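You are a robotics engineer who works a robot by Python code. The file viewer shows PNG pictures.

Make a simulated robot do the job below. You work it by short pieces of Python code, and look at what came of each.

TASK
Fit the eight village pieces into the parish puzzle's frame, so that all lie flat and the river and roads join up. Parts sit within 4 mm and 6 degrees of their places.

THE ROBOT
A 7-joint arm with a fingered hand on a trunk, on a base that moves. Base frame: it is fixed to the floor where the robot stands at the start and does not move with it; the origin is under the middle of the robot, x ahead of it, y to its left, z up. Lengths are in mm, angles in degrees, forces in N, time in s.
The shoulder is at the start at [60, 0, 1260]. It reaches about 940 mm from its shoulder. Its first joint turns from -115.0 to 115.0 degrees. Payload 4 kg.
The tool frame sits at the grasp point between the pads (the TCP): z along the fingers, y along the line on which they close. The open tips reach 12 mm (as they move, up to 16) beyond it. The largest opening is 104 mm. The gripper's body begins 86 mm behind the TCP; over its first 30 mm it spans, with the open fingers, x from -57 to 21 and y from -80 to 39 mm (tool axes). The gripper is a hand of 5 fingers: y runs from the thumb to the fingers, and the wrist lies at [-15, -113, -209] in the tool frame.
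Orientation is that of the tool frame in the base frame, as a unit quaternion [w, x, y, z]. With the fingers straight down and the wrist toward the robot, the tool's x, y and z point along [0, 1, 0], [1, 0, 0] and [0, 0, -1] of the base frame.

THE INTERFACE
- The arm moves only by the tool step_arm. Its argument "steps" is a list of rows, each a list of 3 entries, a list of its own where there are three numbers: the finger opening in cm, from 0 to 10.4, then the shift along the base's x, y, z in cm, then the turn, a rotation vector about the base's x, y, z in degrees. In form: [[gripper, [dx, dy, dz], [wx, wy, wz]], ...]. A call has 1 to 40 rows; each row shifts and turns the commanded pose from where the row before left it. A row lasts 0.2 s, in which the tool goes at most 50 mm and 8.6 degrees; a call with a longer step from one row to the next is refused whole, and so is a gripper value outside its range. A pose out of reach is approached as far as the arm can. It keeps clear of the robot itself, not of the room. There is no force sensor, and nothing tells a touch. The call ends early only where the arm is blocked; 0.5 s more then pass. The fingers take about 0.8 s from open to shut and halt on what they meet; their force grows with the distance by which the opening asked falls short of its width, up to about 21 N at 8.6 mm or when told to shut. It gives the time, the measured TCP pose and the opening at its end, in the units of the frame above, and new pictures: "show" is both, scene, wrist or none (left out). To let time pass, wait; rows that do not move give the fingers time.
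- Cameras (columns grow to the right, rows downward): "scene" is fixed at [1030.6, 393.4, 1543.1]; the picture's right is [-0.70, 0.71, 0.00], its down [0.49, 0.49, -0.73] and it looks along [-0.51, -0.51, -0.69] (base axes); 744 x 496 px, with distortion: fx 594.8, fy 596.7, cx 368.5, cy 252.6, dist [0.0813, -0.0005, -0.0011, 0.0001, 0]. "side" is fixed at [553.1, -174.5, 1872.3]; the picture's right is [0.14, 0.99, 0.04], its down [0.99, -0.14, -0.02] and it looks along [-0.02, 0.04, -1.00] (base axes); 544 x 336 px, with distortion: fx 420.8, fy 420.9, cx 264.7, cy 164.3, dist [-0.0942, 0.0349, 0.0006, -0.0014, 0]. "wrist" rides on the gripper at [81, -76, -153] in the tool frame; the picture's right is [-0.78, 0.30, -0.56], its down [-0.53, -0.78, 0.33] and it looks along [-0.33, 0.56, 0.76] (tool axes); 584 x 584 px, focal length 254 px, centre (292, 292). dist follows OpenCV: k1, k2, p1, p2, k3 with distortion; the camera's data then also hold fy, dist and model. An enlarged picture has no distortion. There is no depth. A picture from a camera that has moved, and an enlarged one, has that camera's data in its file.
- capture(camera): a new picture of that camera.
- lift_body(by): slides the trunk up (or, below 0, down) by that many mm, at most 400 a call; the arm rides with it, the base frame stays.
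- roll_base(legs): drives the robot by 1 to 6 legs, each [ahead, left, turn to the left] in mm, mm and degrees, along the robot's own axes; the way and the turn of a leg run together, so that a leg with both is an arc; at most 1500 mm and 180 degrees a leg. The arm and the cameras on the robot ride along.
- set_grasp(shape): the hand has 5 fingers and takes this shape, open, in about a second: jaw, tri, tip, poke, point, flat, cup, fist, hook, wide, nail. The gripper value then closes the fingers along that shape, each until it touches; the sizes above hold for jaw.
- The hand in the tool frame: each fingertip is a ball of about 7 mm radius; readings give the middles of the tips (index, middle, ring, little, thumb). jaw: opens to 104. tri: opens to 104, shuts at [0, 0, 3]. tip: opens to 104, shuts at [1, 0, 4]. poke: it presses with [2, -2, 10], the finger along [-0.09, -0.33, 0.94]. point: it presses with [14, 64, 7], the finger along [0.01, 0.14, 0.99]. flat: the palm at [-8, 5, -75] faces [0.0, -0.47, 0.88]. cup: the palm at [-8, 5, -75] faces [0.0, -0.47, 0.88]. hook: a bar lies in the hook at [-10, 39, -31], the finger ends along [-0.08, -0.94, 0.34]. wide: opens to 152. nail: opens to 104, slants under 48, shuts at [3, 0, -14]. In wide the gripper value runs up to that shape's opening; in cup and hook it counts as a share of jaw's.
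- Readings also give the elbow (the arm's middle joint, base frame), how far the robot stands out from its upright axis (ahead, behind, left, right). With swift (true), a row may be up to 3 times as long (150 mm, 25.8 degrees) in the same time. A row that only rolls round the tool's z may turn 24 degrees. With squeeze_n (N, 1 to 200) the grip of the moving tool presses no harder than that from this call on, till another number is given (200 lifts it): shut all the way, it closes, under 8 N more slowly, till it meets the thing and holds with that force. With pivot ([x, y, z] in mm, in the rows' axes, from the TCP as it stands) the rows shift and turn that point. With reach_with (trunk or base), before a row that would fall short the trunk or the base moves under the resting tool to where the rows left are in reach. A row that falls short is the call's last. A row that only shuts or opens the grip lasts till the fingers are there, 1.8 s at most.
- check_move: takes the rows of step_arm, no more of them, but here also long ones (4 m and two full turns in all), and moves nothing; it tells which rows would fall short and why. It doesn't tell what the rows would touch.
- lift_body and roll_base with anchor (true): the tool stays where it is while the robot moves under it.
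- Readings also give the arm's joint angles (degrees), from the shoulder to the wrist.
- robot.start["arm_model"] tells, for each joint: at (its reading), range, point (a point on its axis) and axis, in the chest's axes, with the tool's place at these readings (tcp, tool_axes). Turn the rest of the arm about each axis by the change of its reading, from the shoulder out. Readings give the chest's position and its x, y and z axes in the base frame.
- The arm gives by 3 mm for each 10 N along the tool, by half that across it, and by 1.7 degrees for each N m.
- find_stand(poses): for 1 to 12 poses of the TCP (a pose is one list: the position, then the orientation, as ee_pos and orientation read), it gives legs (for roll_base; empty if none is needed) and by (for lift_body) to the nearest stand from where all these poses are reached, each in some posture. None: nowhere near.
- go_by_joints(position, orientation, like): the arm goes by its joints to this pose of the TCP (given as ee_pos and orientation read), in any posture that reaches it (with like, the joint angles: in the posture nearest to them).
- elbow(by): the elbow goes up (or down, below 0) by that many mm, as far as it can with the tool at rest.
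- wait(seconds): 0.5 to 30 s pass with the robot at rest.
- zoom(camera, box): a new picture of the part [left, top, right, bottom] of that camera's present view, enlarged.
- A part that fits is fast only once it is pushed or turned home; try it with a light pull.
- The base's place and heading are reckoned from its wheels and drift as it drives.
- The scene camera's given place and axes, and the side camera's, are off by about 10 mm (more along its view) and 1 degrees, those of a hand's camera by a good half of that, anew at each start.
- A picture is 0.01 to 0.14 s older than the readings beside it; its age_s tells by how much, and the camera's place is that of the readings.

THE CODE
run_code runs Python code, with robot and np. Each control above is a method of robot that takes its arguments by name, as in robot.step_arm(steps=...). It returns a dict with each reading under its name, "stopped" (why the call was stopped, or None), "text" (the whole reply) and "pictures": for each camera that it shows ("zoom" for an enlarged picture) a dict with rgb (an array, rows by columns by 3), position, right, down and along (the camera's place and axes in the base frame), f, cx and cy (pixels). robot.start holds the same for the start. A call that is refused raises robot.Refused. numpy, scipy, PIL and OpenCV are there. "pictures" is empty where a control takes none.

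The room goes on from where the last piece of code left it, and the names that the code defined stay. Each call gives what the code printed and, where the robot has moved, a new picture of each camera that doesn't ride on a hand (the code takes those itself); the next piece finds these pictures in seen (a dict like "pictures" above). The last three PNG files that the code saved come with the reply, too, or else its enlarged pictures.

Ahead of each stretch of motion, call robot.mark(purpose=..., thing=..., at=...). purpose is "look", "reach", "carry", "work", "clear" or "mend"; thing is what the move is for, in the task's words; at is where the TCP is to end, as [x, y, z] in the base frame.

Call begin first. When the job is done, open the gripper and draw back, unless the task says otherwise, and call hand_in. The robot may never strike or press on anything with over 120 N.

Request:
begin()

```text
The code runs in /workdir/runs/start0.
time: 0.0
ee_pos: [209.8, -265.5, 1025.0]
orientation: [0.0, 0.706, 0.708, -0.001]
width: 103.5
shape: jaw
fingertips: [[6.1, 58.1, 3.3], [-11.1, 59.3, 4.3], [-27.7, 58.4, -0.2], [-42.7, 57.0, -19.3], [0.8, -59.1, 1.9]]
joint angles: [97.6, 30.1, 16.4, 132.3, -114.0, -31.6, 35.2]
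elbow: [36.4, -173.9, 1563.3]
trunk travel left (down, up): [-840.0, 150.0]
robot x, y, heading: [3.0, -2.0, 0.0]
stands out: [286.0, 276.0, 276.0, 338.0]
chest position: [-0.6, -0.8, 1259.2]
chest axes: [[1.0, 0.0, -0.0001], [0.0, 1.0, 0.0005], [0.0001, -0.0005, 1.0]]
at 0 s; pictures: scene, side
```

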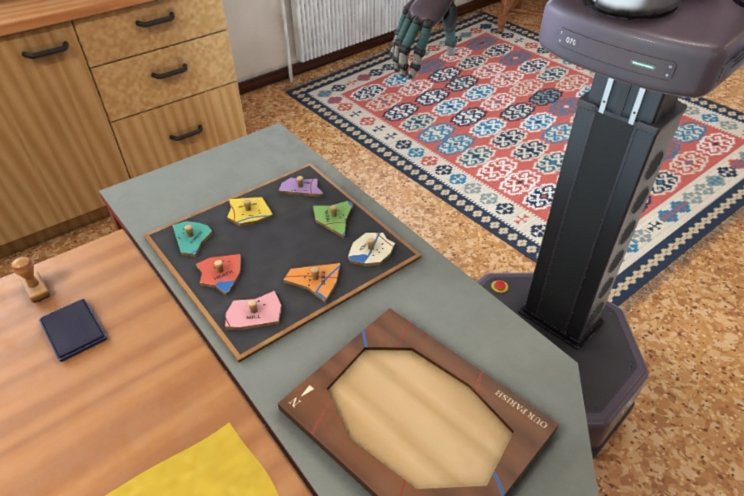

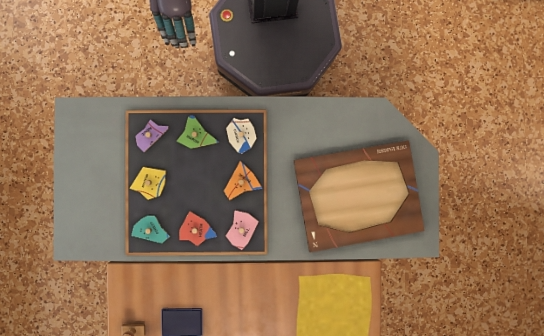

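```python
import json
from PIL import Image
print({k:(v if k!='pictures' else None) for k,v in robot.start.items()})
for k,v in robot.start['pictures'].items():
    print(k,{a:(b if a!='rgb' else b.shape) for a,b in v.items()})
z1=robot.zoom(camera='side',box=[120,105,275,260])
print({a:(b if a!='rgb' else b.shape) for a,b in z1['pictures']['zoom'].items()})
z2=robot.zoom(camera='side',box=[285,120,435,270])
print({a:(b if a!='rgb' else b.shape) for a,b in z2['pictures']['zoom'].items()})
```

```text
{'stopped': None, 'text': 'time: 0.0\nee_pos: [209.8, -265.5, 1025.0]\norientation: [0.0, 0.706, 0.708, -0.001]\nwidth: 103.5\nshape: jaw\nfingertips: [[6.1, 58.1, 3.3], [-11.1, 59.3, 4.3], [-27.7, 58.4, -0.2], [-42.7, 57.0, -19.3], [0.8, -59.1, 1.9]]\njoint angles: [97.6, 30.1, 16.4, 132.3, -114.0, -31.6, 35.2]\nelbow: [36.4, -173.9, 1563.3]\ntrunk travel left (down, up): [-840.0, 150.0]\nrobot x, y, heading: [3.0, -2.0, 0.0]\nstands out: [286.0, 276.0, 276.0, 338.0]\nchest position: [-0.6, -0.8, 1259.2]\nchest axes: [[1.0, 0.0, -0.0001], [0.0, 1.0, 0.0005], [0.0001, -0.0005, 1.0]]', 'time': 0.0, 'ee_pos': [209.8, -265.5, 1025.0], 'orientation': [0.0, 0.706, 0.708, -0.001], 'width': 103.5, 'shape': 'jaw', 'fingertips': [[6.1, 58.1, 3.3], [-11.1, 59.3, 4.3], [-27.7, 58.4, -0.2], [-42.7, 57.0, -19.3], [0.8, -59.1, 1.9]], 'joint angles': [97.6, 30.1, 16.4, 132.3, -114.0, -31.6, 35.2], 'elbow': [36.4, -173.9, 1563.3], 'trunk travel left (down, up)': [-840.0, 150.0], 'robot x, y, heading': [3.0, -2.0, 0.0], 'stands out': [286.0, 276.0, 276.0, 338.0], 'chest position': [-0.6, -0.8, 1259.2], 'chest axes': [[1.0, 0.0, -0.0001], [0.0, 1.0, 0.0005], [0.0001, -0.0005, 1.0]], 'pictures': None, 'arm_model': {'at': [97.57, 30.08, 16.41, 132.28, -114.01, -31.58, 35.2], 'range': [[-112.0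, 112.0], [-18.0, 155.0], [-147.0, 147.0], [2.0, 152.0], [-164.0, 164.0], [-115.0, 115.0], [-172.0, 172.0]], 'point': [[59.9, 0.6, -99.9], [59.9, 0.6, 0.1], [53.0, -51.5, 91.0], [36.8, -173.1, 303.1], [55.9, -207.0, 198.1], [96.5, -279.0, -25.1], [138.7, -279.1, -81.0]], 'axis': [[0.0001, -0.0005, -1.0], [0.9913, -0.1317, 0.0001], [-0.0661, -0.4964, 0.8656], [0.9831, 0.1161, 0.1416], [0.1708, -0.3026, -0.9377], [-0.4603, 0.8169, -0.3475], [0.6018, -0.0007, -0.7987]], 'slides': [False, False, False, False, False, False, False], 'tcp': [210.0, -264.2, -234.4], 'tool_axes': [[0.0001, 1.0, -0.0008], [1.0, -0.0001, -0.0001], [-0.0001, -0.0008, -1.0]]}}
scene {'position': array([1030.6,  393.4, 1543.1]), 'right': array([-0.705 ,  0.7092,  0.    ]), 'down': array([ 0.4881,  0.4852, -0.7254]), 'along': array([-0.5145, -0.5114, -0.6883]), 'f': 594.8, 'cx': 368.5, 'cy': 252.6, 'fy': 596.7, 'dist': array([ 0.0813, -0.0005, -0.0011,  0.0001,  0.    ]), 'model': 'radial', 'age_s': 0.039, 'rgb': (496, 744, 3)}
wrist {'position': array([ 133.8, -184.3, 1177.2]), 'right': array([ 0.2972, -0.776 ,  0.5564]), 'down': array([-0.7772, -0.5351, -0.3312]), 'along': array([ 0.5548, -0.334 , -0.762 ]), 'f': 254.1, 'cx': 292.0, 'cy': 292.0, 'age_s': 0.039, 'rgb': (584, 584, 3)}
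side {'position': array([ 553.1, -174.5, 1872.3]), 'right': array([0.1363, 0.9899, 0.0377]), 'down': array([ 0.9905, -0.1356, -0.0212]), 'along': array([-0.0159,  0.0403, -0.9991]), 'f': 420.8, 'cx': 264.7, 'cy': 164.3, 'fy': 420.9, 'dist': array([-0.0942,  0.0349,  0.0006, -0.0014,  0.    ]), 'model': 'radial', 'age_s': 0.05, 'rgb': (336, 544, 3)}
{'position': array([ 553.1, -174.5, 1872.3]), 'right': array([0.1363, 0.9899, 0.0377]), 'down': array([ 0.9905, -0.1356, -0.0212]), 'along': array([-0.0159,  0.0403, -0.9991]), 'f': 891.8, 'cx': 416.4, 'cy': 127.1, 'age_s': 0.05, 'rgb': (333, 544, 3)}
{'position': array([ 553.1, -174.5, 1872.3]), 'right': array([0.1363, 0.9899, 0.0377]), 'down': array([ 0.9905, -0.1356, -0.0212]), 'along': array([-0.0159,  0.0403, -0.9991]), 'f': 915.4, 'cx': 60.5, 'cy': 98.1, 'age_s': 0.05, 'rgb': (333, 544, 3)}
at 0 s; pictures: 002_zoom.png, 003_zoom.png
```

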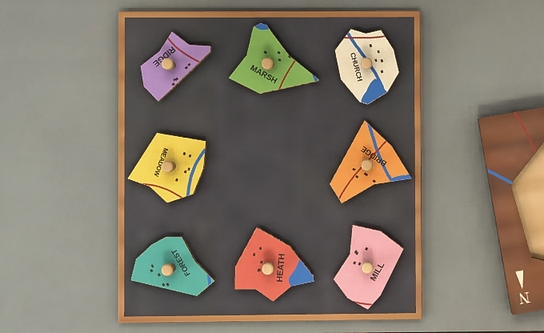

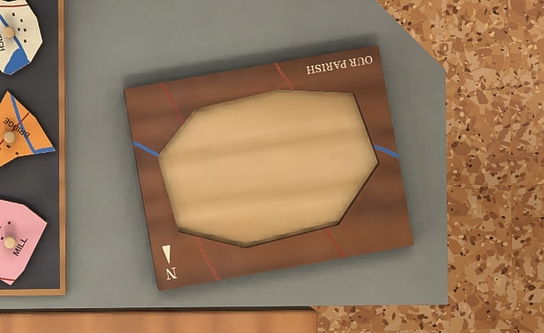

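```python
import cv2, pickle
names=['ridge','marsh','church','meadow','bridge','forest','heath','mill']
cs={'ridge':(151,134),'marsh':(197,133),'church':(241,134),'meadow':(149,183),'bridge':(243,182),'forest':(150,230),'heath':(197,229),'mill':(242,231)}
cc={'ridge':(300,185),'marsh':(333,216),'church':(371,247),'meadow':(249,209),'bridge':(313,279),'forest':(191,236),'heath':(220,271),'mill':(253,310)}
Z={}
for n in names:
    u,v=cs[n]
    Z['side',n]=robot.zoom(camera='side',box=[u-45,v-28,u+45,v+28])['pictures']['zoom']
    u,v=cc[n]
    Z['scene',n]=robot.zoom(camera='scene',box=[u-62,v-41,u+62,v+41])['pictures']['zoom']
for k,v in Z.items(): print(k,v['f'],v['cx'],v['cy'],v['rgb'].shape)
def sheet(ims,cols):
    h=max(i.shape[0] for i in ims); w=max(i.shape[1] for i in ims)
    rows=(len(ims)+cols-1)//cols
    S=np.zeros((rows*h,cols*w,3),np.uint8)
    for k,i in enumerate(ims):
        S[k//cols*h:k//cols*h+i.shape[0],k%cols*w:k%cols*w+i.shape[1]]=i
    return S
Image.fromarray(sheet([Z['side',n]['rgb'] for n in names],3)).save('sheet_side.png')
Image.fromarray(sheet([Z['scene',n]['rgb'] for n in names],3)).save('sheet_scene.png')
Image.fromarray(robot.start['pictures']['wrist']['rgb']).save('wrist0.png')
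```

```text
('side', 'ridge') 2462.6 943.7 346.1 (333, 544, 3)
('scene', 'ridge') 3584.7 783.2 654.6 (500, 744, 3)
('side', 'marsh') 2481.7 673.7 352.3 (333, 544, 3)
('scene', 'marsh') 3575.4 584.8 468.9 (500, 744, 3)
('side', 'church') 2489.4 412.6 346.1 (333, 544, 3)
('scene', 'church') 3570.9 356.8 283.5 (500, 744, 3)
('side', 'meadow') 2470.2 957.3 55.4 (333, 544, 3)
('scene', 'meadow') 3603.2 1091.1 512.5 (500, 744, 3)
('side', 'bridge') 2493.3 400.9 61.2 (333, 544, 3)
('scene', 'bridge') 3580.0 704.7 91.7 (500, 744, 3)
('side', 'forest') 2440.0 944.6 -219.1 (333, 544, 3)
('scene', 'forest') 3643.3 1448.5 350.8 (500, 744, 3)
('side', 'heath') 2462.6 671.1 -215.0 (333, 544, 3)
('scene', 'heath') 3624.4 1269.9 138.6 (500, 744, 3)
('side', 'mill') 2477.8 406.3 -228.2 (333, 544, 3)
('scene', 'mill') 3600.9 1066.8 -95.5 (500, 744, 3)
at 0 s; pictures: sheet_side.png, wrist0.png
```

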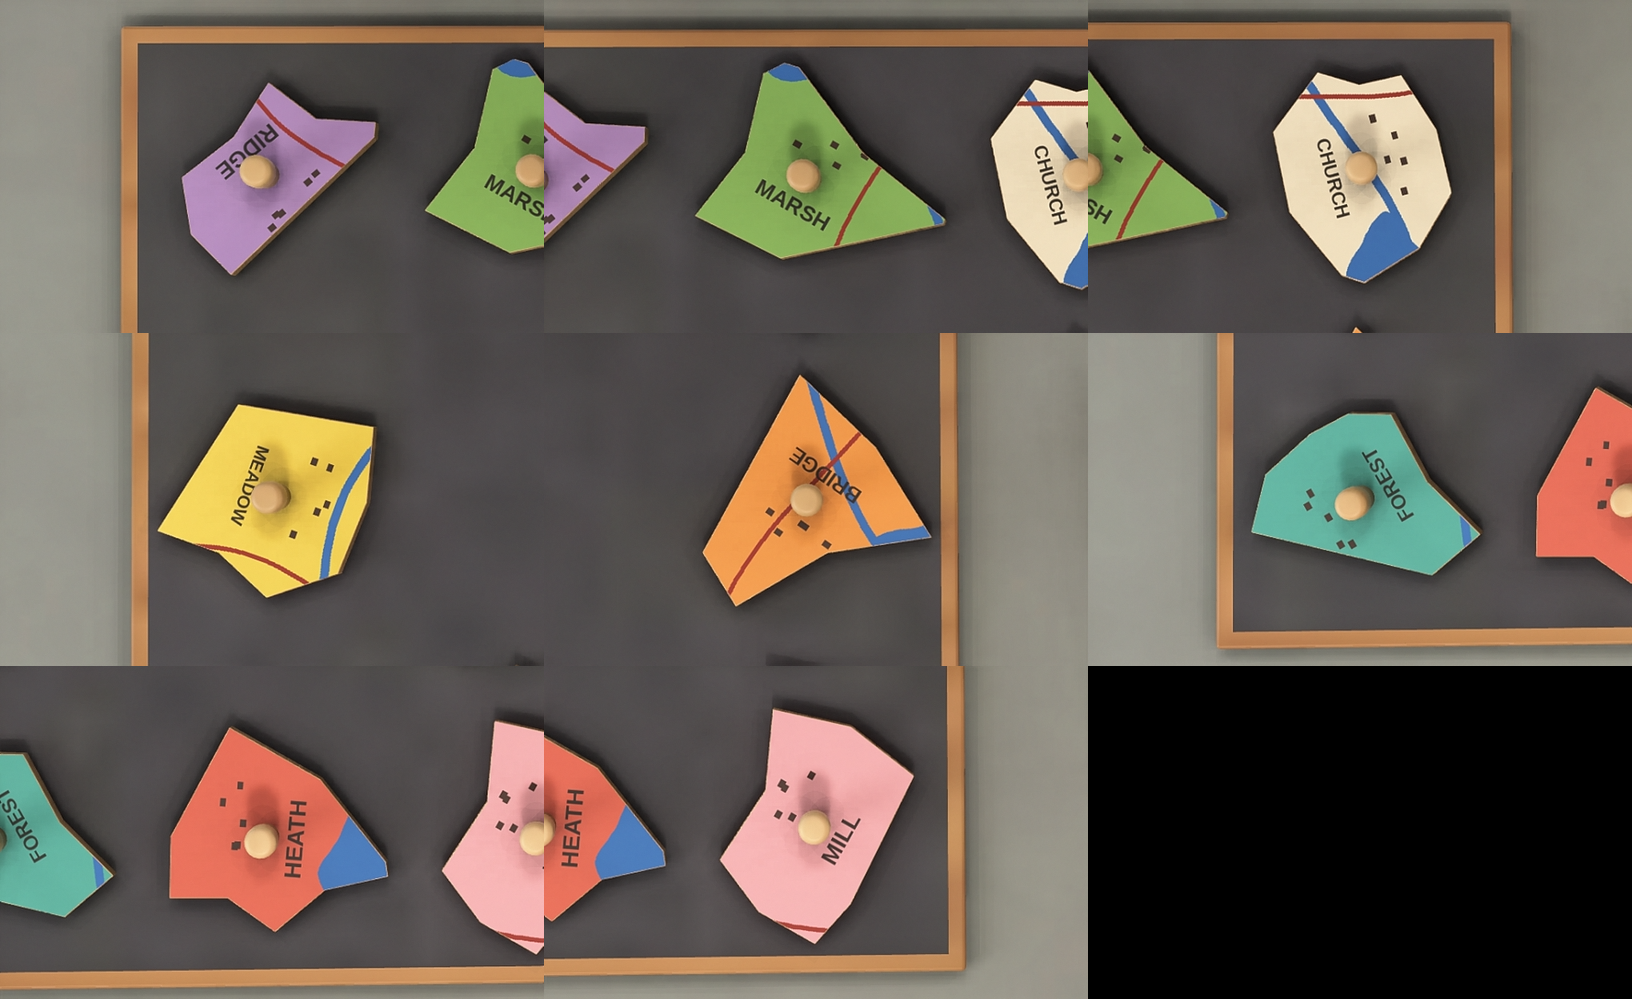

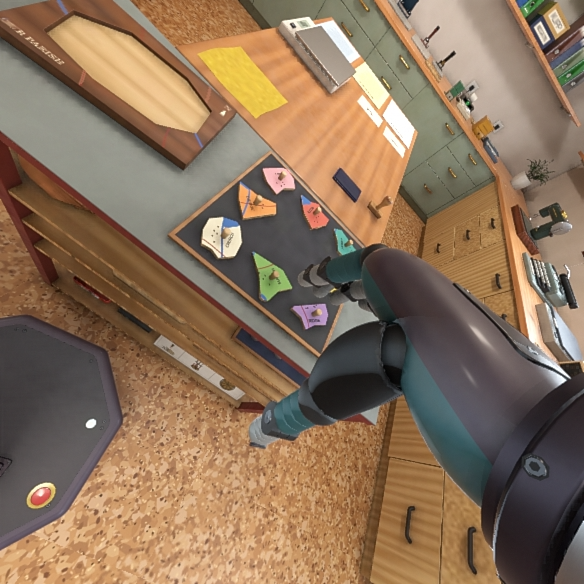

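View /workdir/runs/start0/sheet_scene.png

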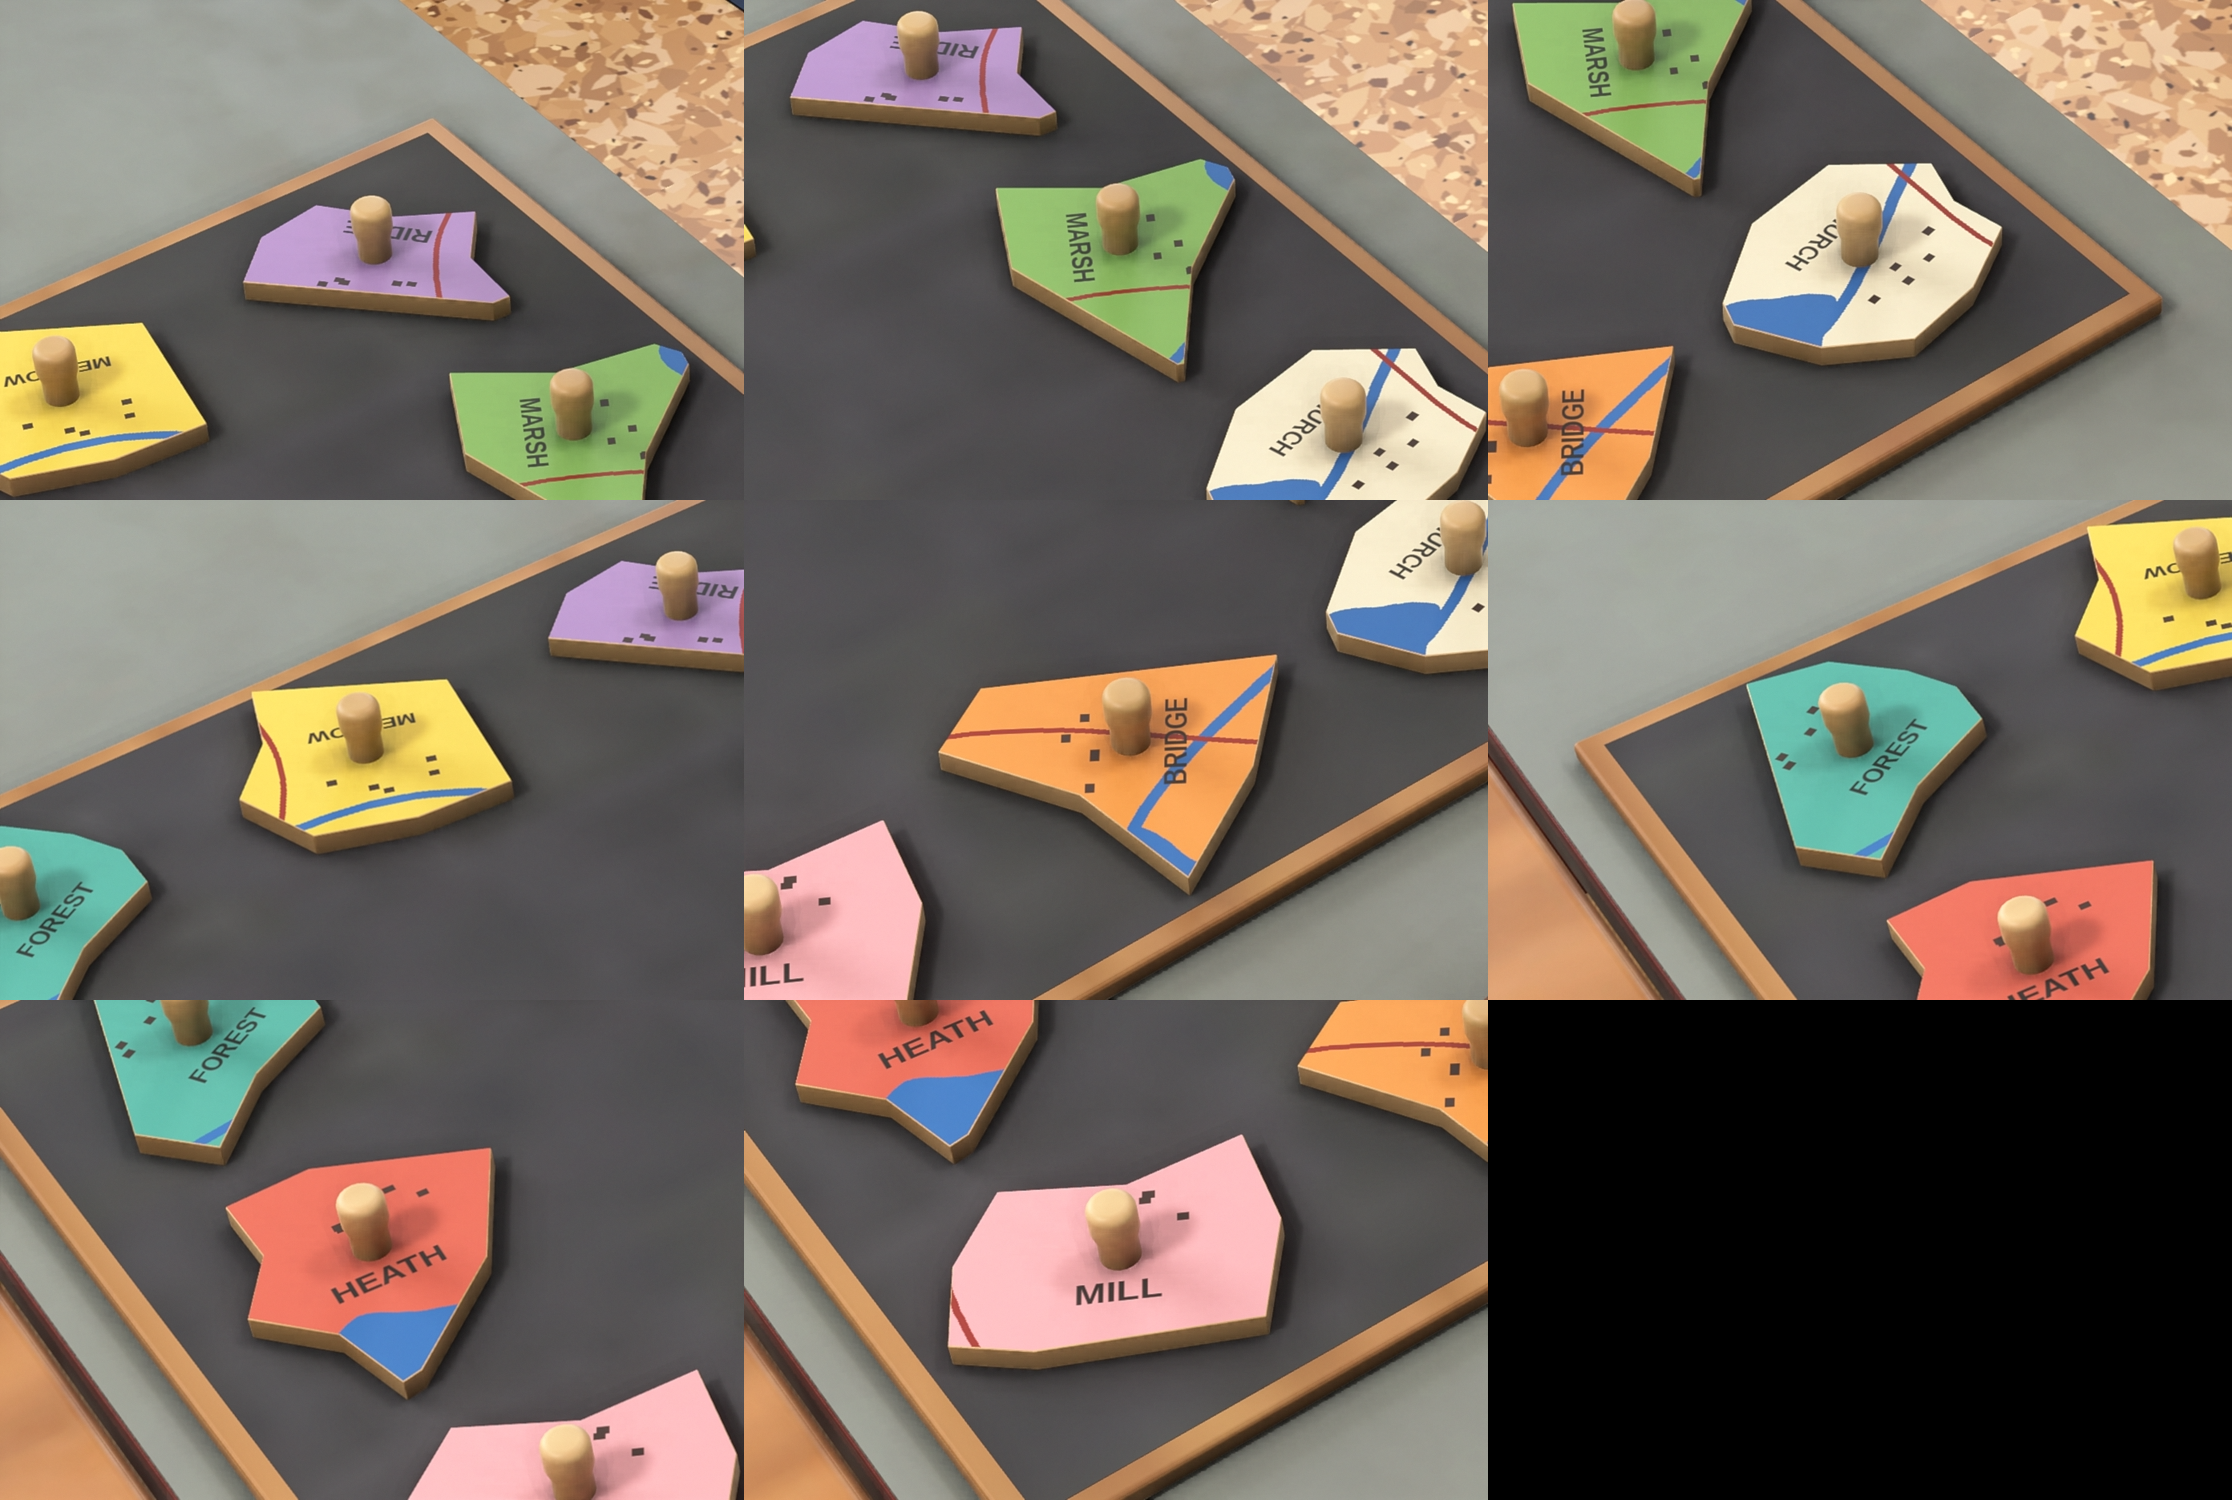

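```python
def mosaic(cam,box,F=None,scale=6,ov=0.15):
    # pinhole mosaic in the camera's own axes
    W,H={'side':(544,336),'scene':(744,496),'wrist':(584,584)}[cam]
    w,h=W/scale,H/scale
    l,t,r,b=box
    nx=max(1,int(np.ceil((r-l-w*ov)/(w*(1-ov))))); ny=max(1,int(np.ceil((b-t-h*ov)/(h*(1-ov)))))
    xs=np.linspace(l,r-w,nx) if nx>1 else [(l+r-w)/2]; ys=np.linspace(t,b-h,ny) if ny>1 else [(t+b-h)/2]
    tiles=[]
    for y in ys:
        for x in xs:
            x=min(max(x,0),W-w); y=min(max(y,0),H-h)
            tiles.append(robot.zoom(camera=cam,box=[int(round(x)),int(round(y)),int(round(x+w)),int(round(y+h))])['pictures']['zoom'])
    if F is None: F={'side':420.8,'scene':594.8,'wrist':254.1}[cam]*scale
    u0=min(-p['cx']/p['f'] for p in tiles)*F; v0=min(-p['cy']/p['f'] for p in tiles)*F
    u1=max((p['rgb'].shape[1]-p['cx'])/p['f'] for p in tiles)*F; v1=max((p['rgb'].shape[0]-p['cy'])/p['f'] for p in tiles)*F
    OW,OH=int(u1-u0),int(v1-v0); cx,cy=-u0,-v0
    acc=np.zeros((OH,OW,3),np.float32); wt=np.zeros((OH,OW),np.float32)
    for p in tiles:
        s=F/p['f']
        # continuous coords (pixel centre at +0.5)
        M=np.array([[s,0,cx-0.5+s*(0.5-p['cx'])],[0,s,cy-0.5+s*(0.5-p['cy'])]])
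        hh,ww=p['rgb'].shape[:2]
        m=np.minimum.outer(np.minimum(np.arange(hh),np.arange(hh)[::-1]),np.minimum(np.arange(ww),np.arange(ww)[::-1])).astype(np.float32)
        m=np.clip(m-2,0,30)
        mw=cv2.warpAffine(m,M,(OW,OH))
        acc+=cv2.warpAffine(p['rgb'].astype(np.float32),M,(OW,OH),flags=cv2.INTER_CUBIC)*mw[...,None]; wt+=mw
    out=dict(tiles[0]); out.update(rgb=np.clip(acc/np.maximum(wt,1e-6)[...,None],0,255).astype(np.uint8),f=F,cx=cx,cy=cy)
    return out
def save(im,n): Image.fromarray(np.ascontiguousarray(im)).save(n)
import time; t=time.time()
M0={}
M0['side']=mosaic('side',[115,100,445,265])
M0['scene']=mosaic('scene',[135,150,570,496])
M0['wrist']=mosaic('wrist',[0,0,380,370])
print(time.time()-t)
for k,v in M0.items():
    print(k,v['rgb'].shape,v['f'],v['cx'],v['cy']); save(v['rgb'],f'm0_{k}.png')
pickle.dump((M0,Z),open('m0.pkl','wb'))
```

```text
83.01399397850037
side (1012, 2021, 3) 2524.8 913.584393442623 394.90007832790536
scene (2057, 2585, 3) 3568.7999999999997 1386.4715829131808 613.7649270011746
wrist (2222, 2282, 3) 1524.6 1751.93585154857 1751.93585154857
at 0 s; pictures: none, as the robot has not moved
```

View /workdir/runs/start0/m0_side.png

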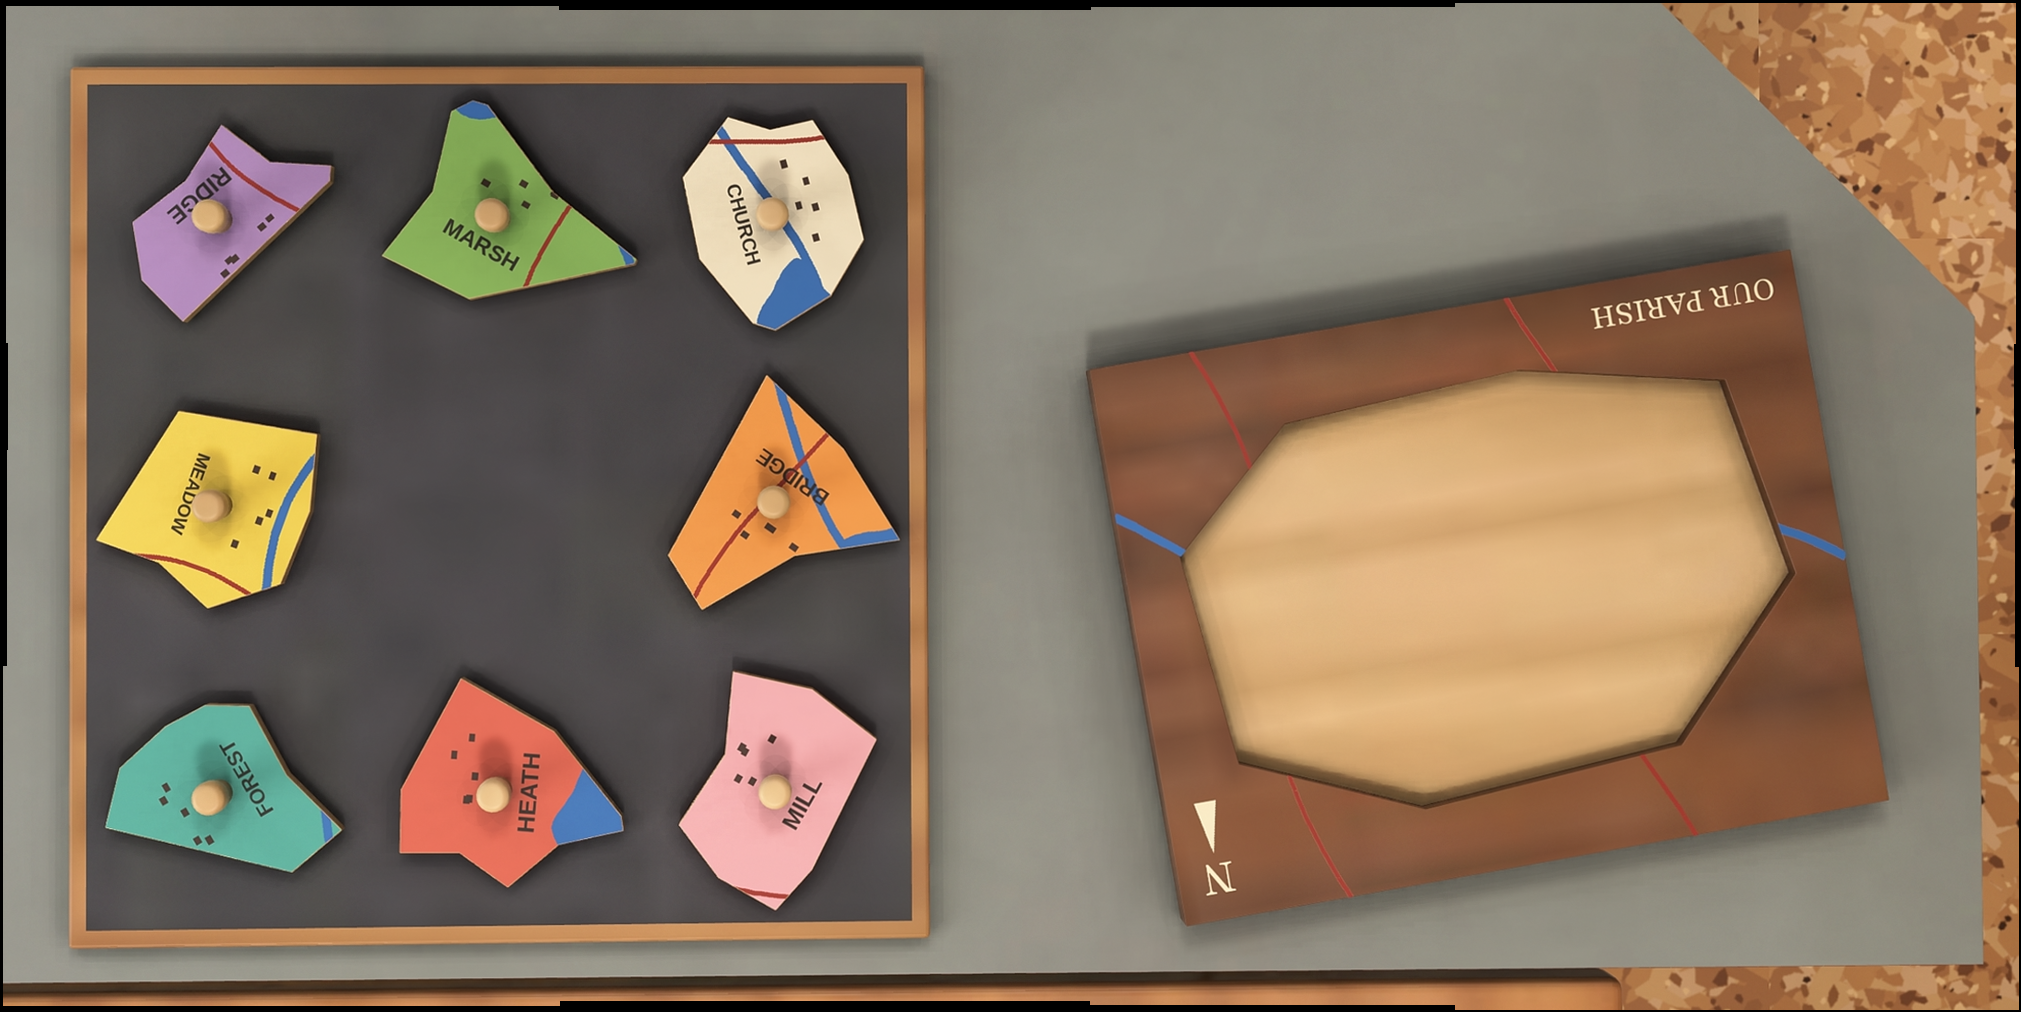

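View /workdir/runs/start0/m0_scene.png

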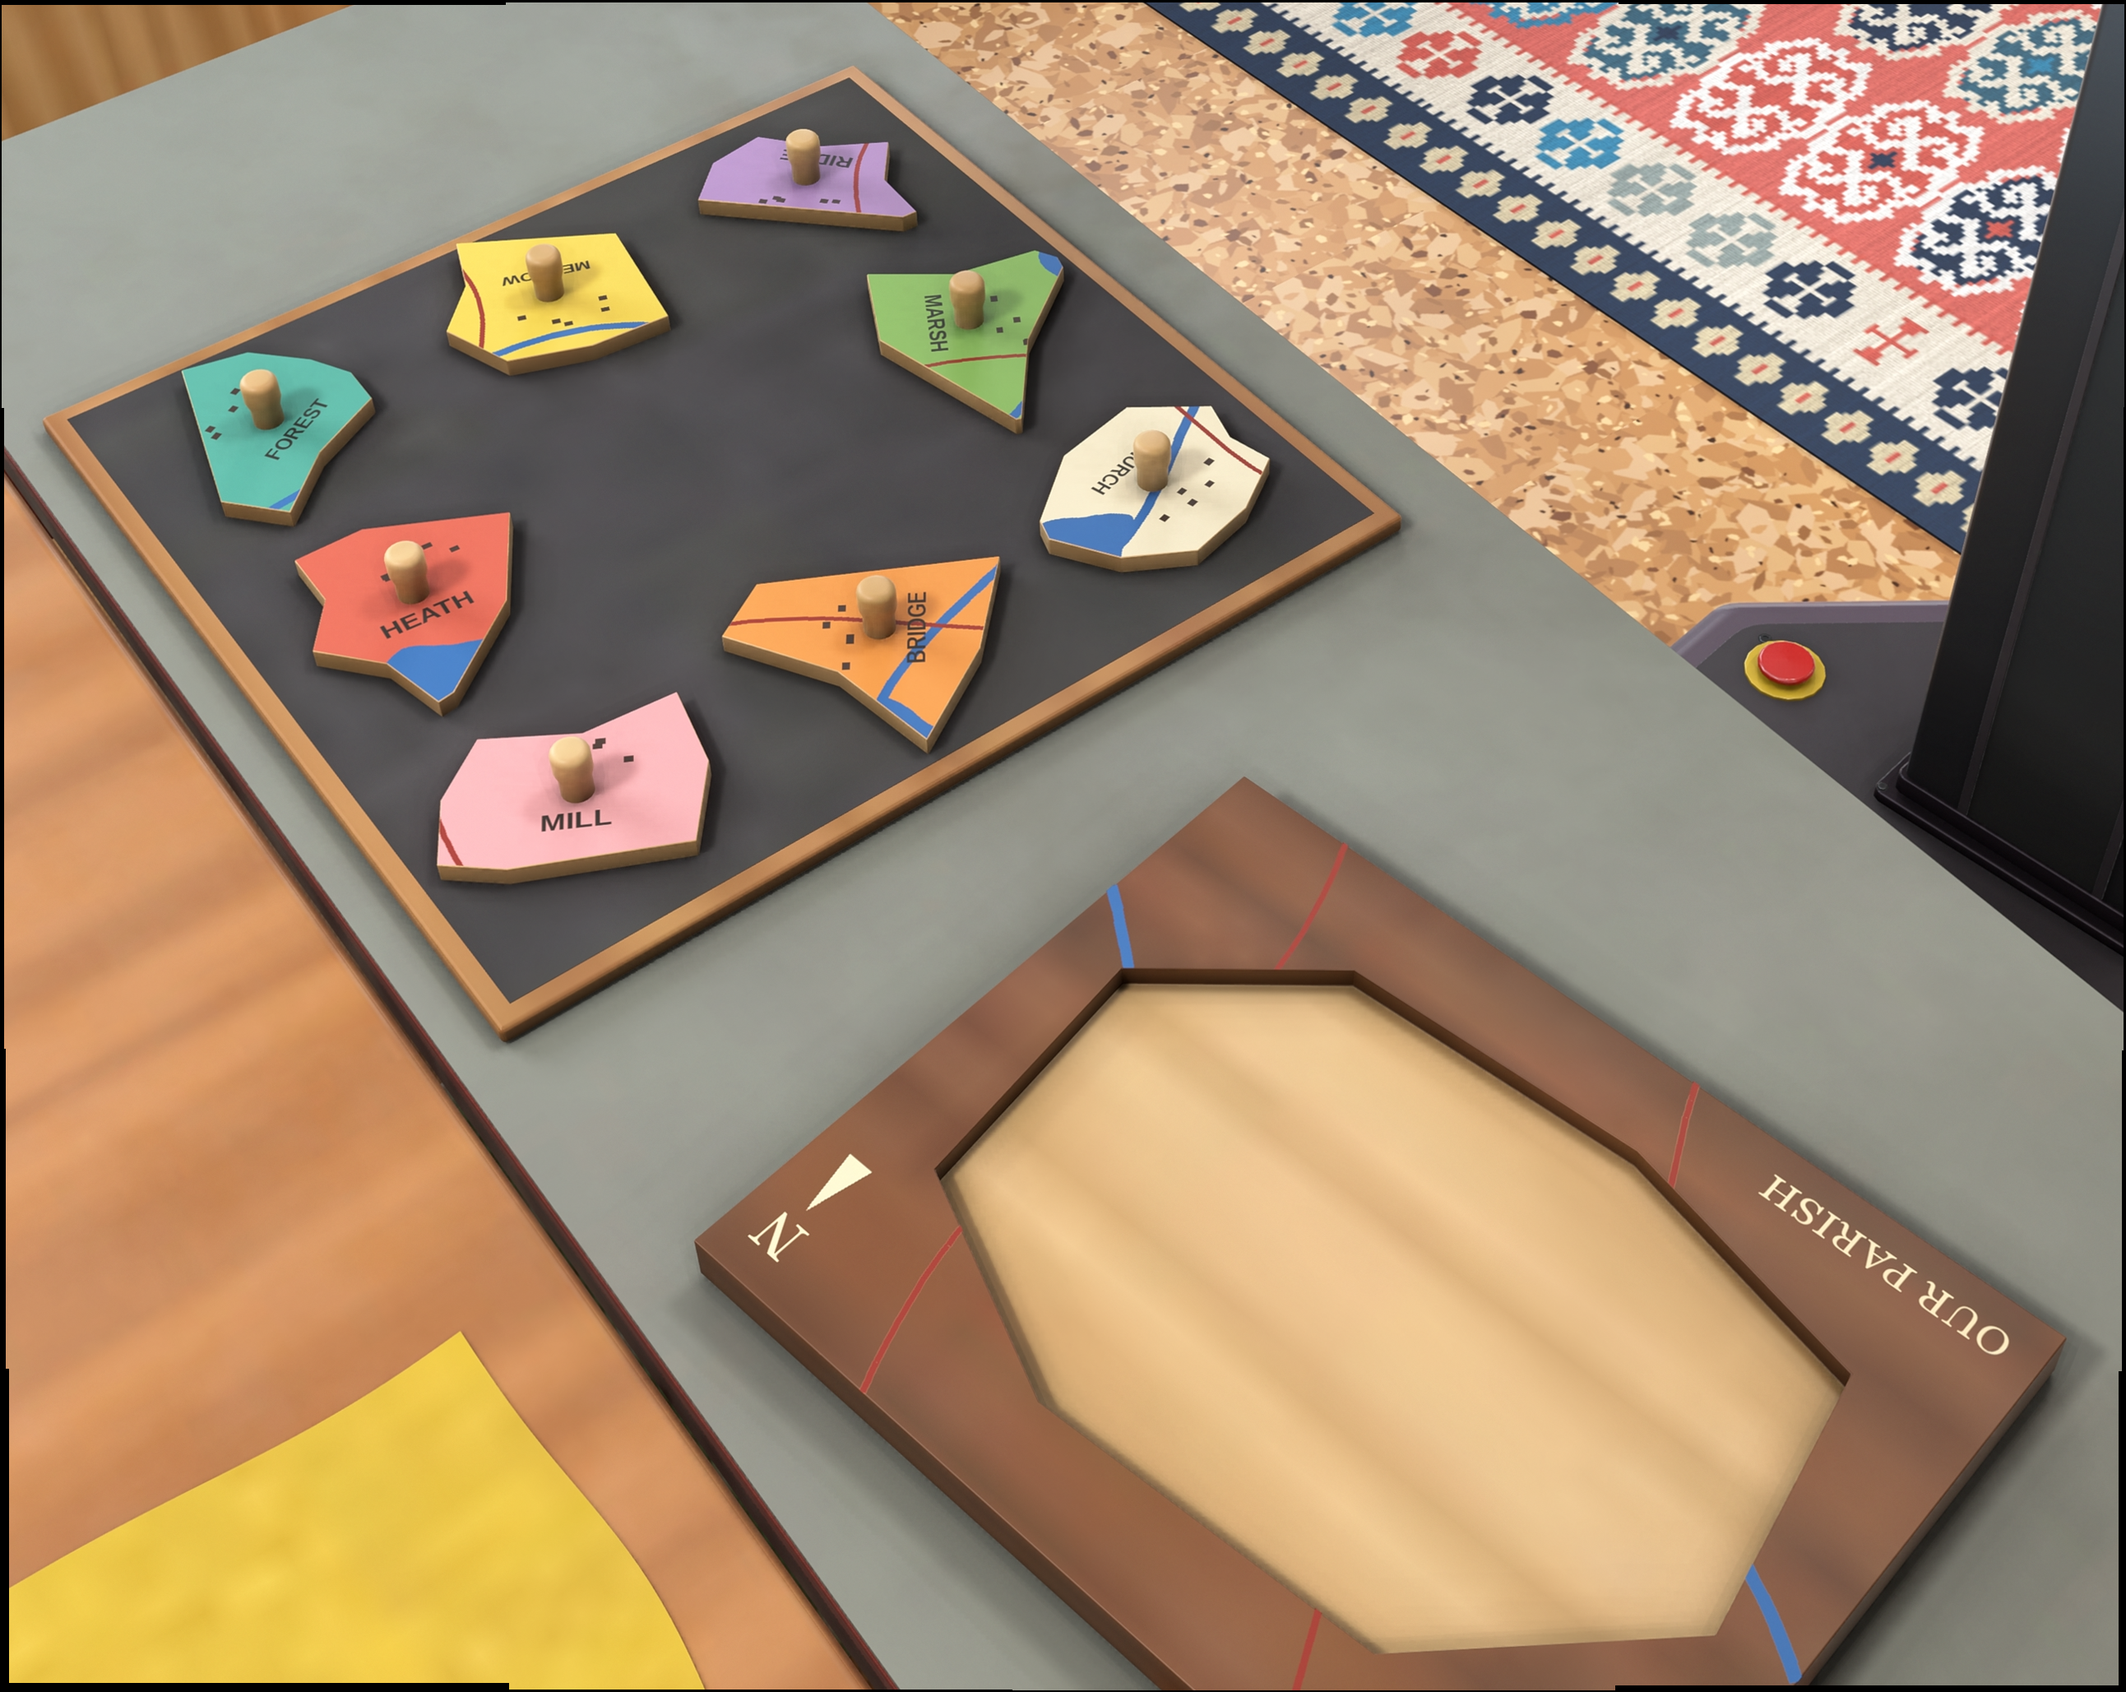

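View /workdir/runs/start0/m0_wrist.png

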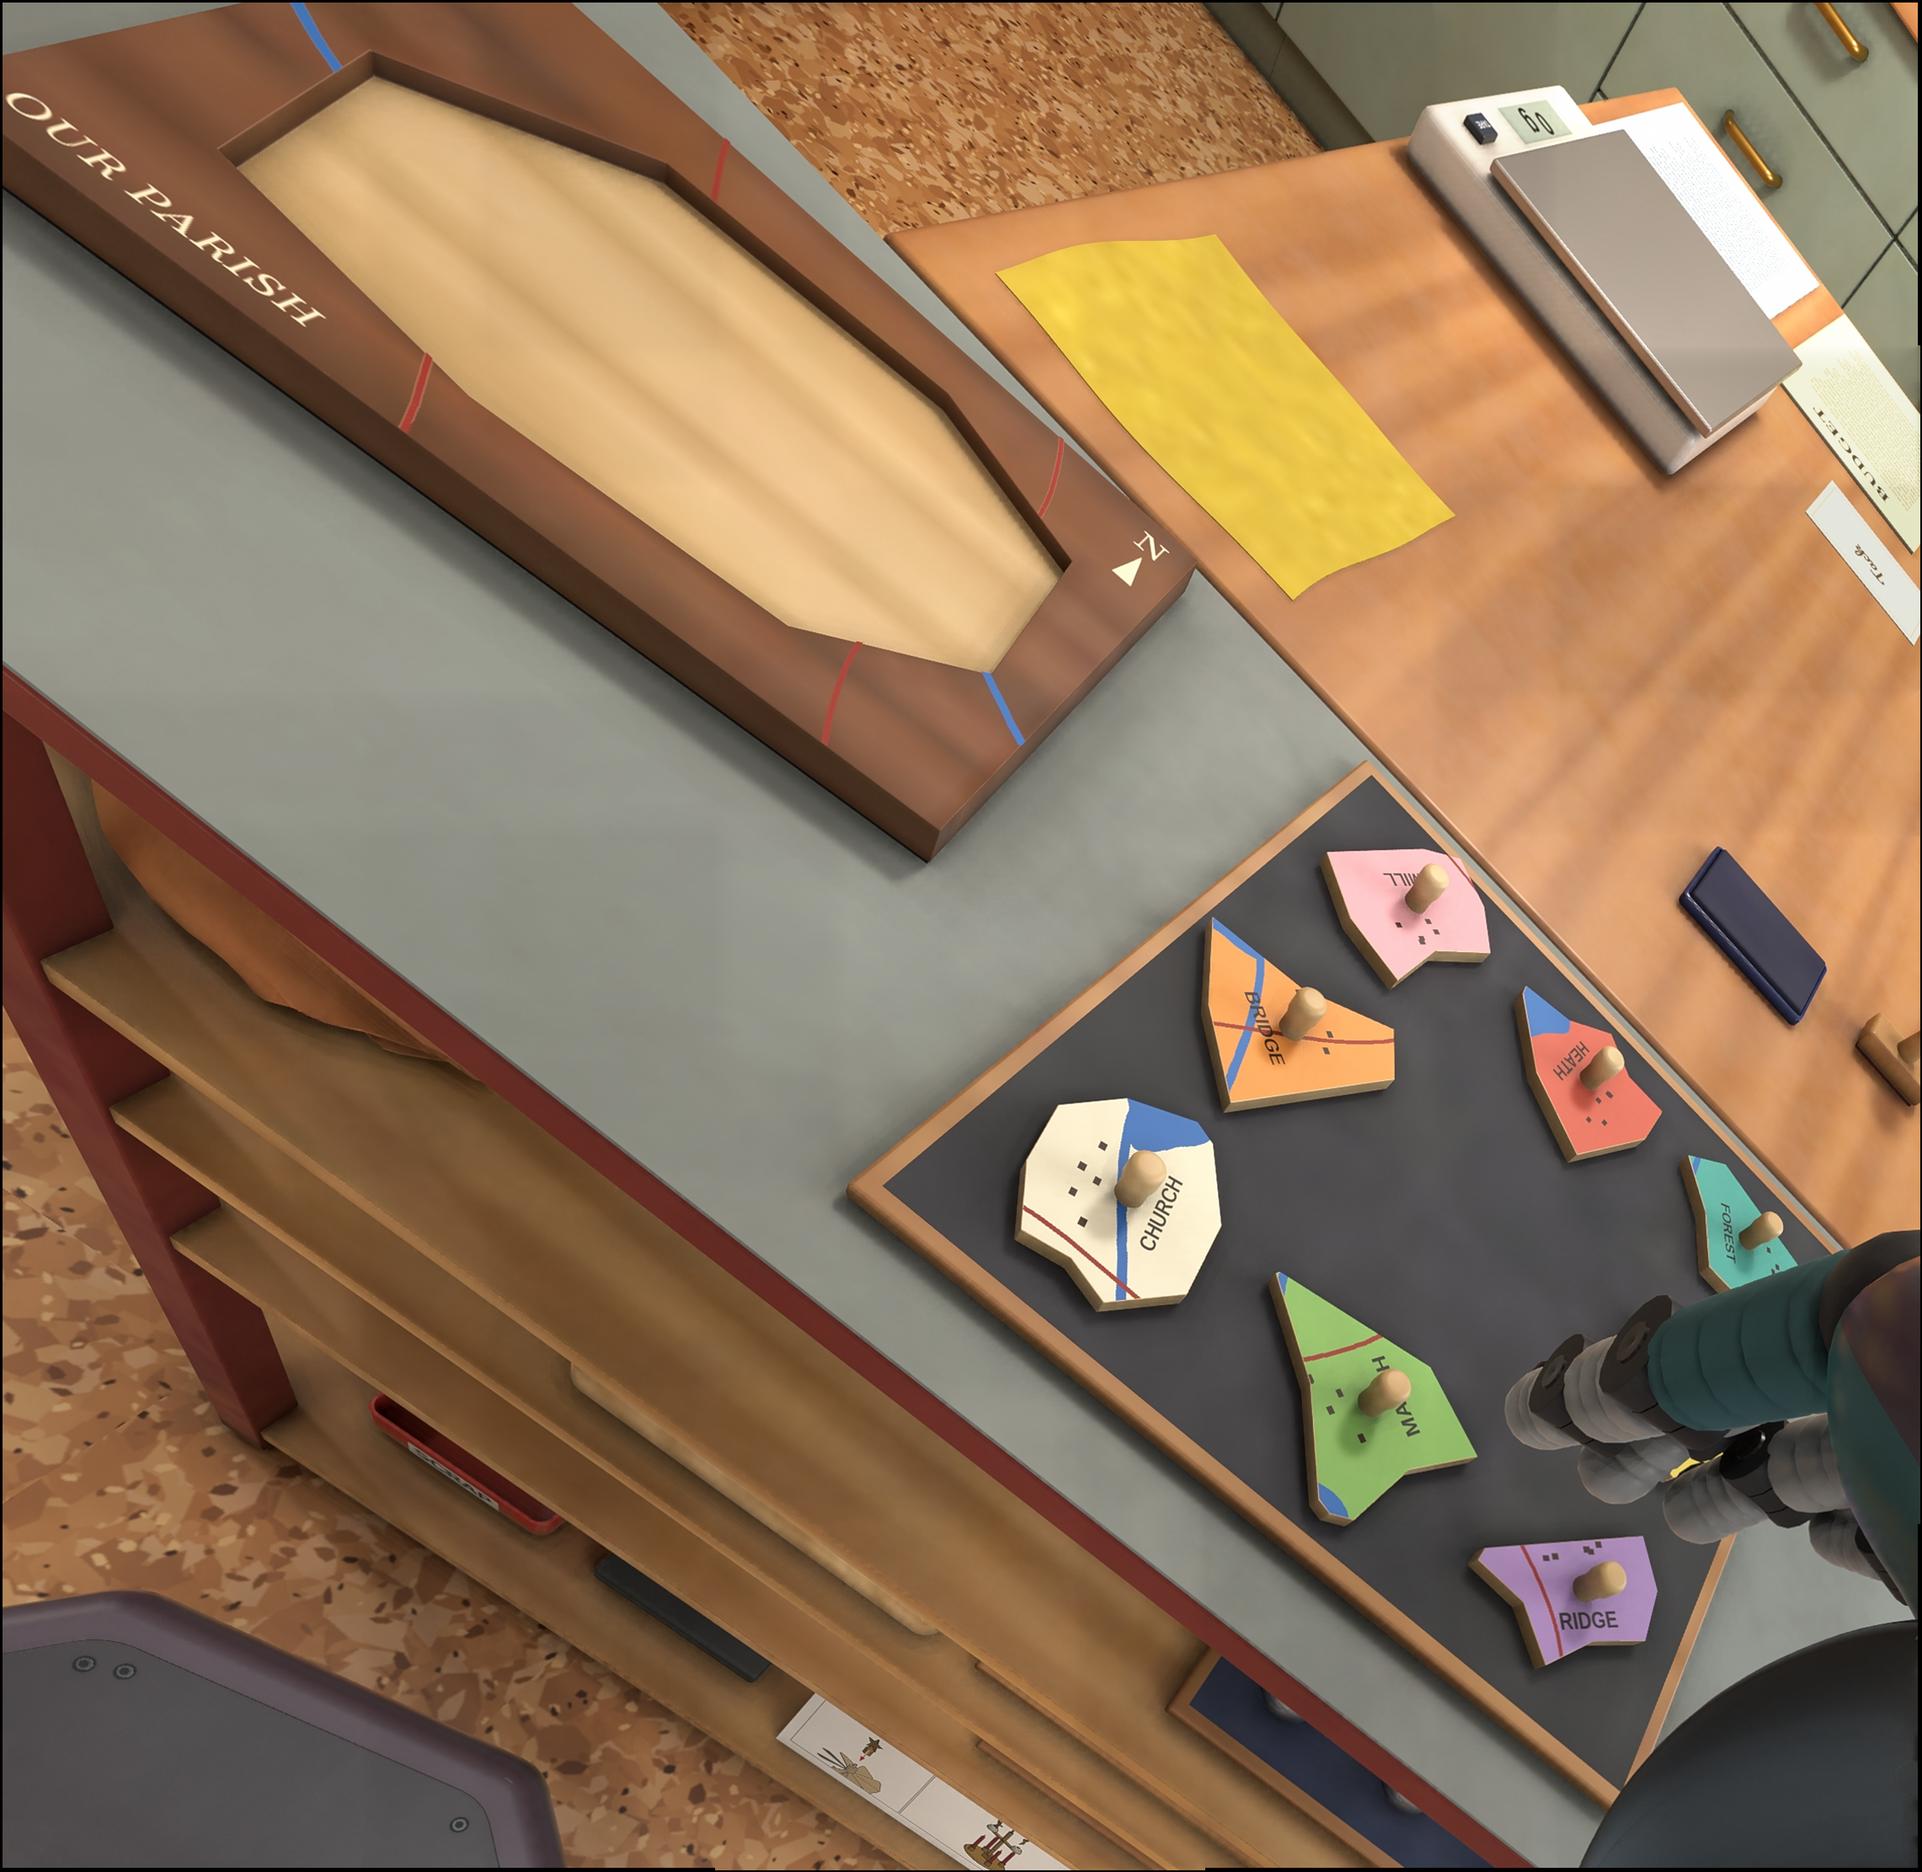

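```python
from scipy.spatial.transform import Rotation as Rot
from scipy.optimize import least_squares
ks=2585/2156; kw=2282/1955
dots={ # name: side, scene, wrist
'church':[((783,163),(1226,468),(1101,1242)),((806,181),(1226,490),(1091,1211)),((798,205),(1198,498),(1116,1201)),((815,207),(1209,509),(1101,1185)),((816,237),(1181,525),(1122,1165))],
'marsh':[((485,183),(1007,302),(1385,1462)),((523,183),(1031,324),(1353,1434)),((526,204),(1013,335),(1362,1416))],
'ridge':[((269,218),(848,204),(1573,1584)),((262,226),(835,204),(1582,1583)),((225,273),(774,204),(1626,1571))],
'meadow':[((256,469),(611,302),None),((272,475),(614,313),None),((235,544),(529,322),None)],
'bridge':[((736,514),(854,617),(1349,1068)),((745,535),(838,634),(1352,1052)),((794,547),(858,675),None)],
'forest':[((185,812),(236,414),None),((197,840),(213,435),None),((209,840),(219,441),None)],
'heath':[((472,737),(461,556),(1616,1139)),((454,754),(432,553),(1632,1142))],
'mill':[((772,739),(637,769),(1422,941)),((738,778),None,(1461,947)),((752,781),None,(1452,937))]}
fr=[((1181,558),(1138,982),(1007,685)),((1284,424),(1374,985),(801,636)),((1519,370),(1660,1167),(477,403)),((1724,380),(1877,1393),(221,151)),((1795,573),(1739,1658),(377,51)),((1681,743),(1398,1676),(679,165)),((1424,808),(1053,1421),(964,401)),((1238,764),(948,1186),(1090,571)),
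((1088,371),(1262,788),(956,845)),((1790,250),(2095,1357),None),((1186,925),(704,1259),(1217,577)),
((1194,803),(862,1170),(1150,596)),((1216,800),(884,1189),(1131,583)),((1213,852),(818,1228),(1161,567))]
tray=[((87,85),(861,79),None),((907,83),(1393,520),(898,1206)),((912,920),(517,1017),(1395,788)),((86,931),(68,425),None)]
def refine_dot(im,p,r=9):
    g=im.astype(float).max(2); x,y=int(round(p[0])),int(round(p[1]))
    w=g[y-r:y+r+1,x-r:x+r+1]; bg=np.percentile(w,75); mn=w[r-3:r+4,r-3:r+4].min()
    m=(w<(bg+mn)/2).astype(np.uint8); n,lab=cv2.connectedComponents(m)
    sub=w[r-3:r+4,r-3:r+4]; iy,ix=np.unravel_index(sub.argmin(),sub.shape)
    k=lab[r-3+iy,r-3+ix]; mm=cv2.dilate((lab==k).astype(np.uint8),np.ones((3,3),np.uint8))
    ww=np.clip((bg-w)/(bg-mn),0,1)*mm
    yy,xx=np.mgrid[-r:r+1,-r:r+1]
    return np.array([x+(ww*xx).sum()/ww.sum()+.5,y+(ww*yy).sum()/ww.sum()+.5])
cams=['side','scene','wrist']; sc=[1,ks,kw]
PTS=[] # (plane, {cam:uv}, sigma)
for n,l in dots.items():
    for t in l: PTS.append(('piece',{c:refine_dot(M0[c]['rgb'],np.array(p)*s) for c,p,s in zip(cams,t,sc) if p},0.5))
for t in fr: PTS.append(('frame',{c:(np.array(p)+.5)*s for c,p,s in zip(cams,t,sc) if p},1.2))
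for t in tray: PTS.append(('tray',{c:(np.array(p)+.5)*s for c,p,s in zip(cams,t,sc) if p},1.2))
def camR(p):
    R=np.array([p['right'],p['down'],p['along']]).T
    u,_,vt=np.linalg.svd(R); return u@vt
def mkcam(p,d=np.zeros(6)):
    return dict(R=Rot.from_rotvec(np.radians(d[3:])).as_matrix()@camR(p),t=np.array(p['position'])+d[:3],f=p['f'],cx=p['cx'],cy=p['cy'])
def proj(c,X):
    Y=(np.asarray(X,float)-c['t'])@c['R']; return np.stack([c['f']*Y[...,0]/Y[...,2]+c['cx'],c['f']*Y[...,1]/Y[...,2]+c['cy']],-1)
def back(c,uv,z):
    uv=np.asarray(uv,float); d=np.stack([(uv[...,0]-c['cx'])/c['f'],(uv[...,1]-c['cy'])/c['f'],np.ones(uv.shape[:-1])],-1)@c['R'].T
    return c['t']+d*((z-c['t'][2])/d[...,2])[...,None]
planes=['piece','frame','tray']
def res(x):
    C={c:mkcam(M0[c],x[6*i:6*i+6]) for i,c in enumerate(cams)}
    zs=dict(zip(planes,x[18:21])); r=[]
    for k,(pl,o,s) in enumerate(PTS):
        X=np.array([*x[21+2*k:23+2*k],zs[pl]])
        for c,uv in o.items(): r+=list((proj(C[c],X)-uv)/s)
    r+=list(x[:18]/np.array([6,6,10,.6,.6,.6,8,8,8,.6,.6,.6,3.5,3.5,3.5,.35,.35,.35]))
    return np.array(r)
x0=np.concatenate([np.zeros(18),[820,820,810]]+[back(mkcam(M0['side']),o['side'],820)[:2] for _,o,_ in PTS])
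s=least_squares(res,x0,loss='soft_l1',x_scale='jac'); x=s.x
np.set_printoptions(precision=2,suppress=True,linewidth=160)
print(x[:18].reshape(3,6),x[18:21],np.std(s.fun),np.abs(s.fun).max())
cov=np.linalg.inv(s.jac.T@s.jac); print(np.sqrt(np.diag(cov))[:25])
print(x[21:].reshape(-1,2)[-18:])
C0={c:mkcam(M0[c],x[6*i:6*i+6]) for i,c in enumerate(cams)}; zP,zF,zT=x[18:21]; xBA0=x.copy()
```

```text
[[ 0.3  -2.93 16.23 -0.26  0.14 -0.14]
 [-3.56 -0.39 -2.75 -0.28 -0.62 -0.07]
 [ 0.53  1.01 -0.55 -0.25  0.28  0.09]] [766.77 770.07 758.48] 0.6176492099665348 6.6133520285796035
[4.02 3.48 6.06 0.09 0.16 0.24 6.8  5.63 4.11 0.04 0.04 0.24 3.3  3.24 3.31 0.04 0.04 0.24 4.97 4.95 5.03 3.15 3.18 3.17 3.17]
[[ 620.98  -29.78]
 [ 568.74   24.79]
 [ 559.31  132.77]
 [ 576.53  223.84]
 [ 666.83  242.76]
 [ 734.46  180.79]
 [ 746.8    62.06]
 [ 715.15  -17.09]
 [ 533.07  -58.35]
 [ 523.19  261.72]
 [ 782.68  -50.22]
 [ 729.73  -39.69]
 [ 729.42  -30.14]
 [ 752.36  -33.89]
 [ 345.71 -481.44]
 [ 393.82 -120.77]
 [ 764.82 -170.34]
 [ 716.51 -531.24]]
at 0 s; pictures: none, as the robot has not moved
```

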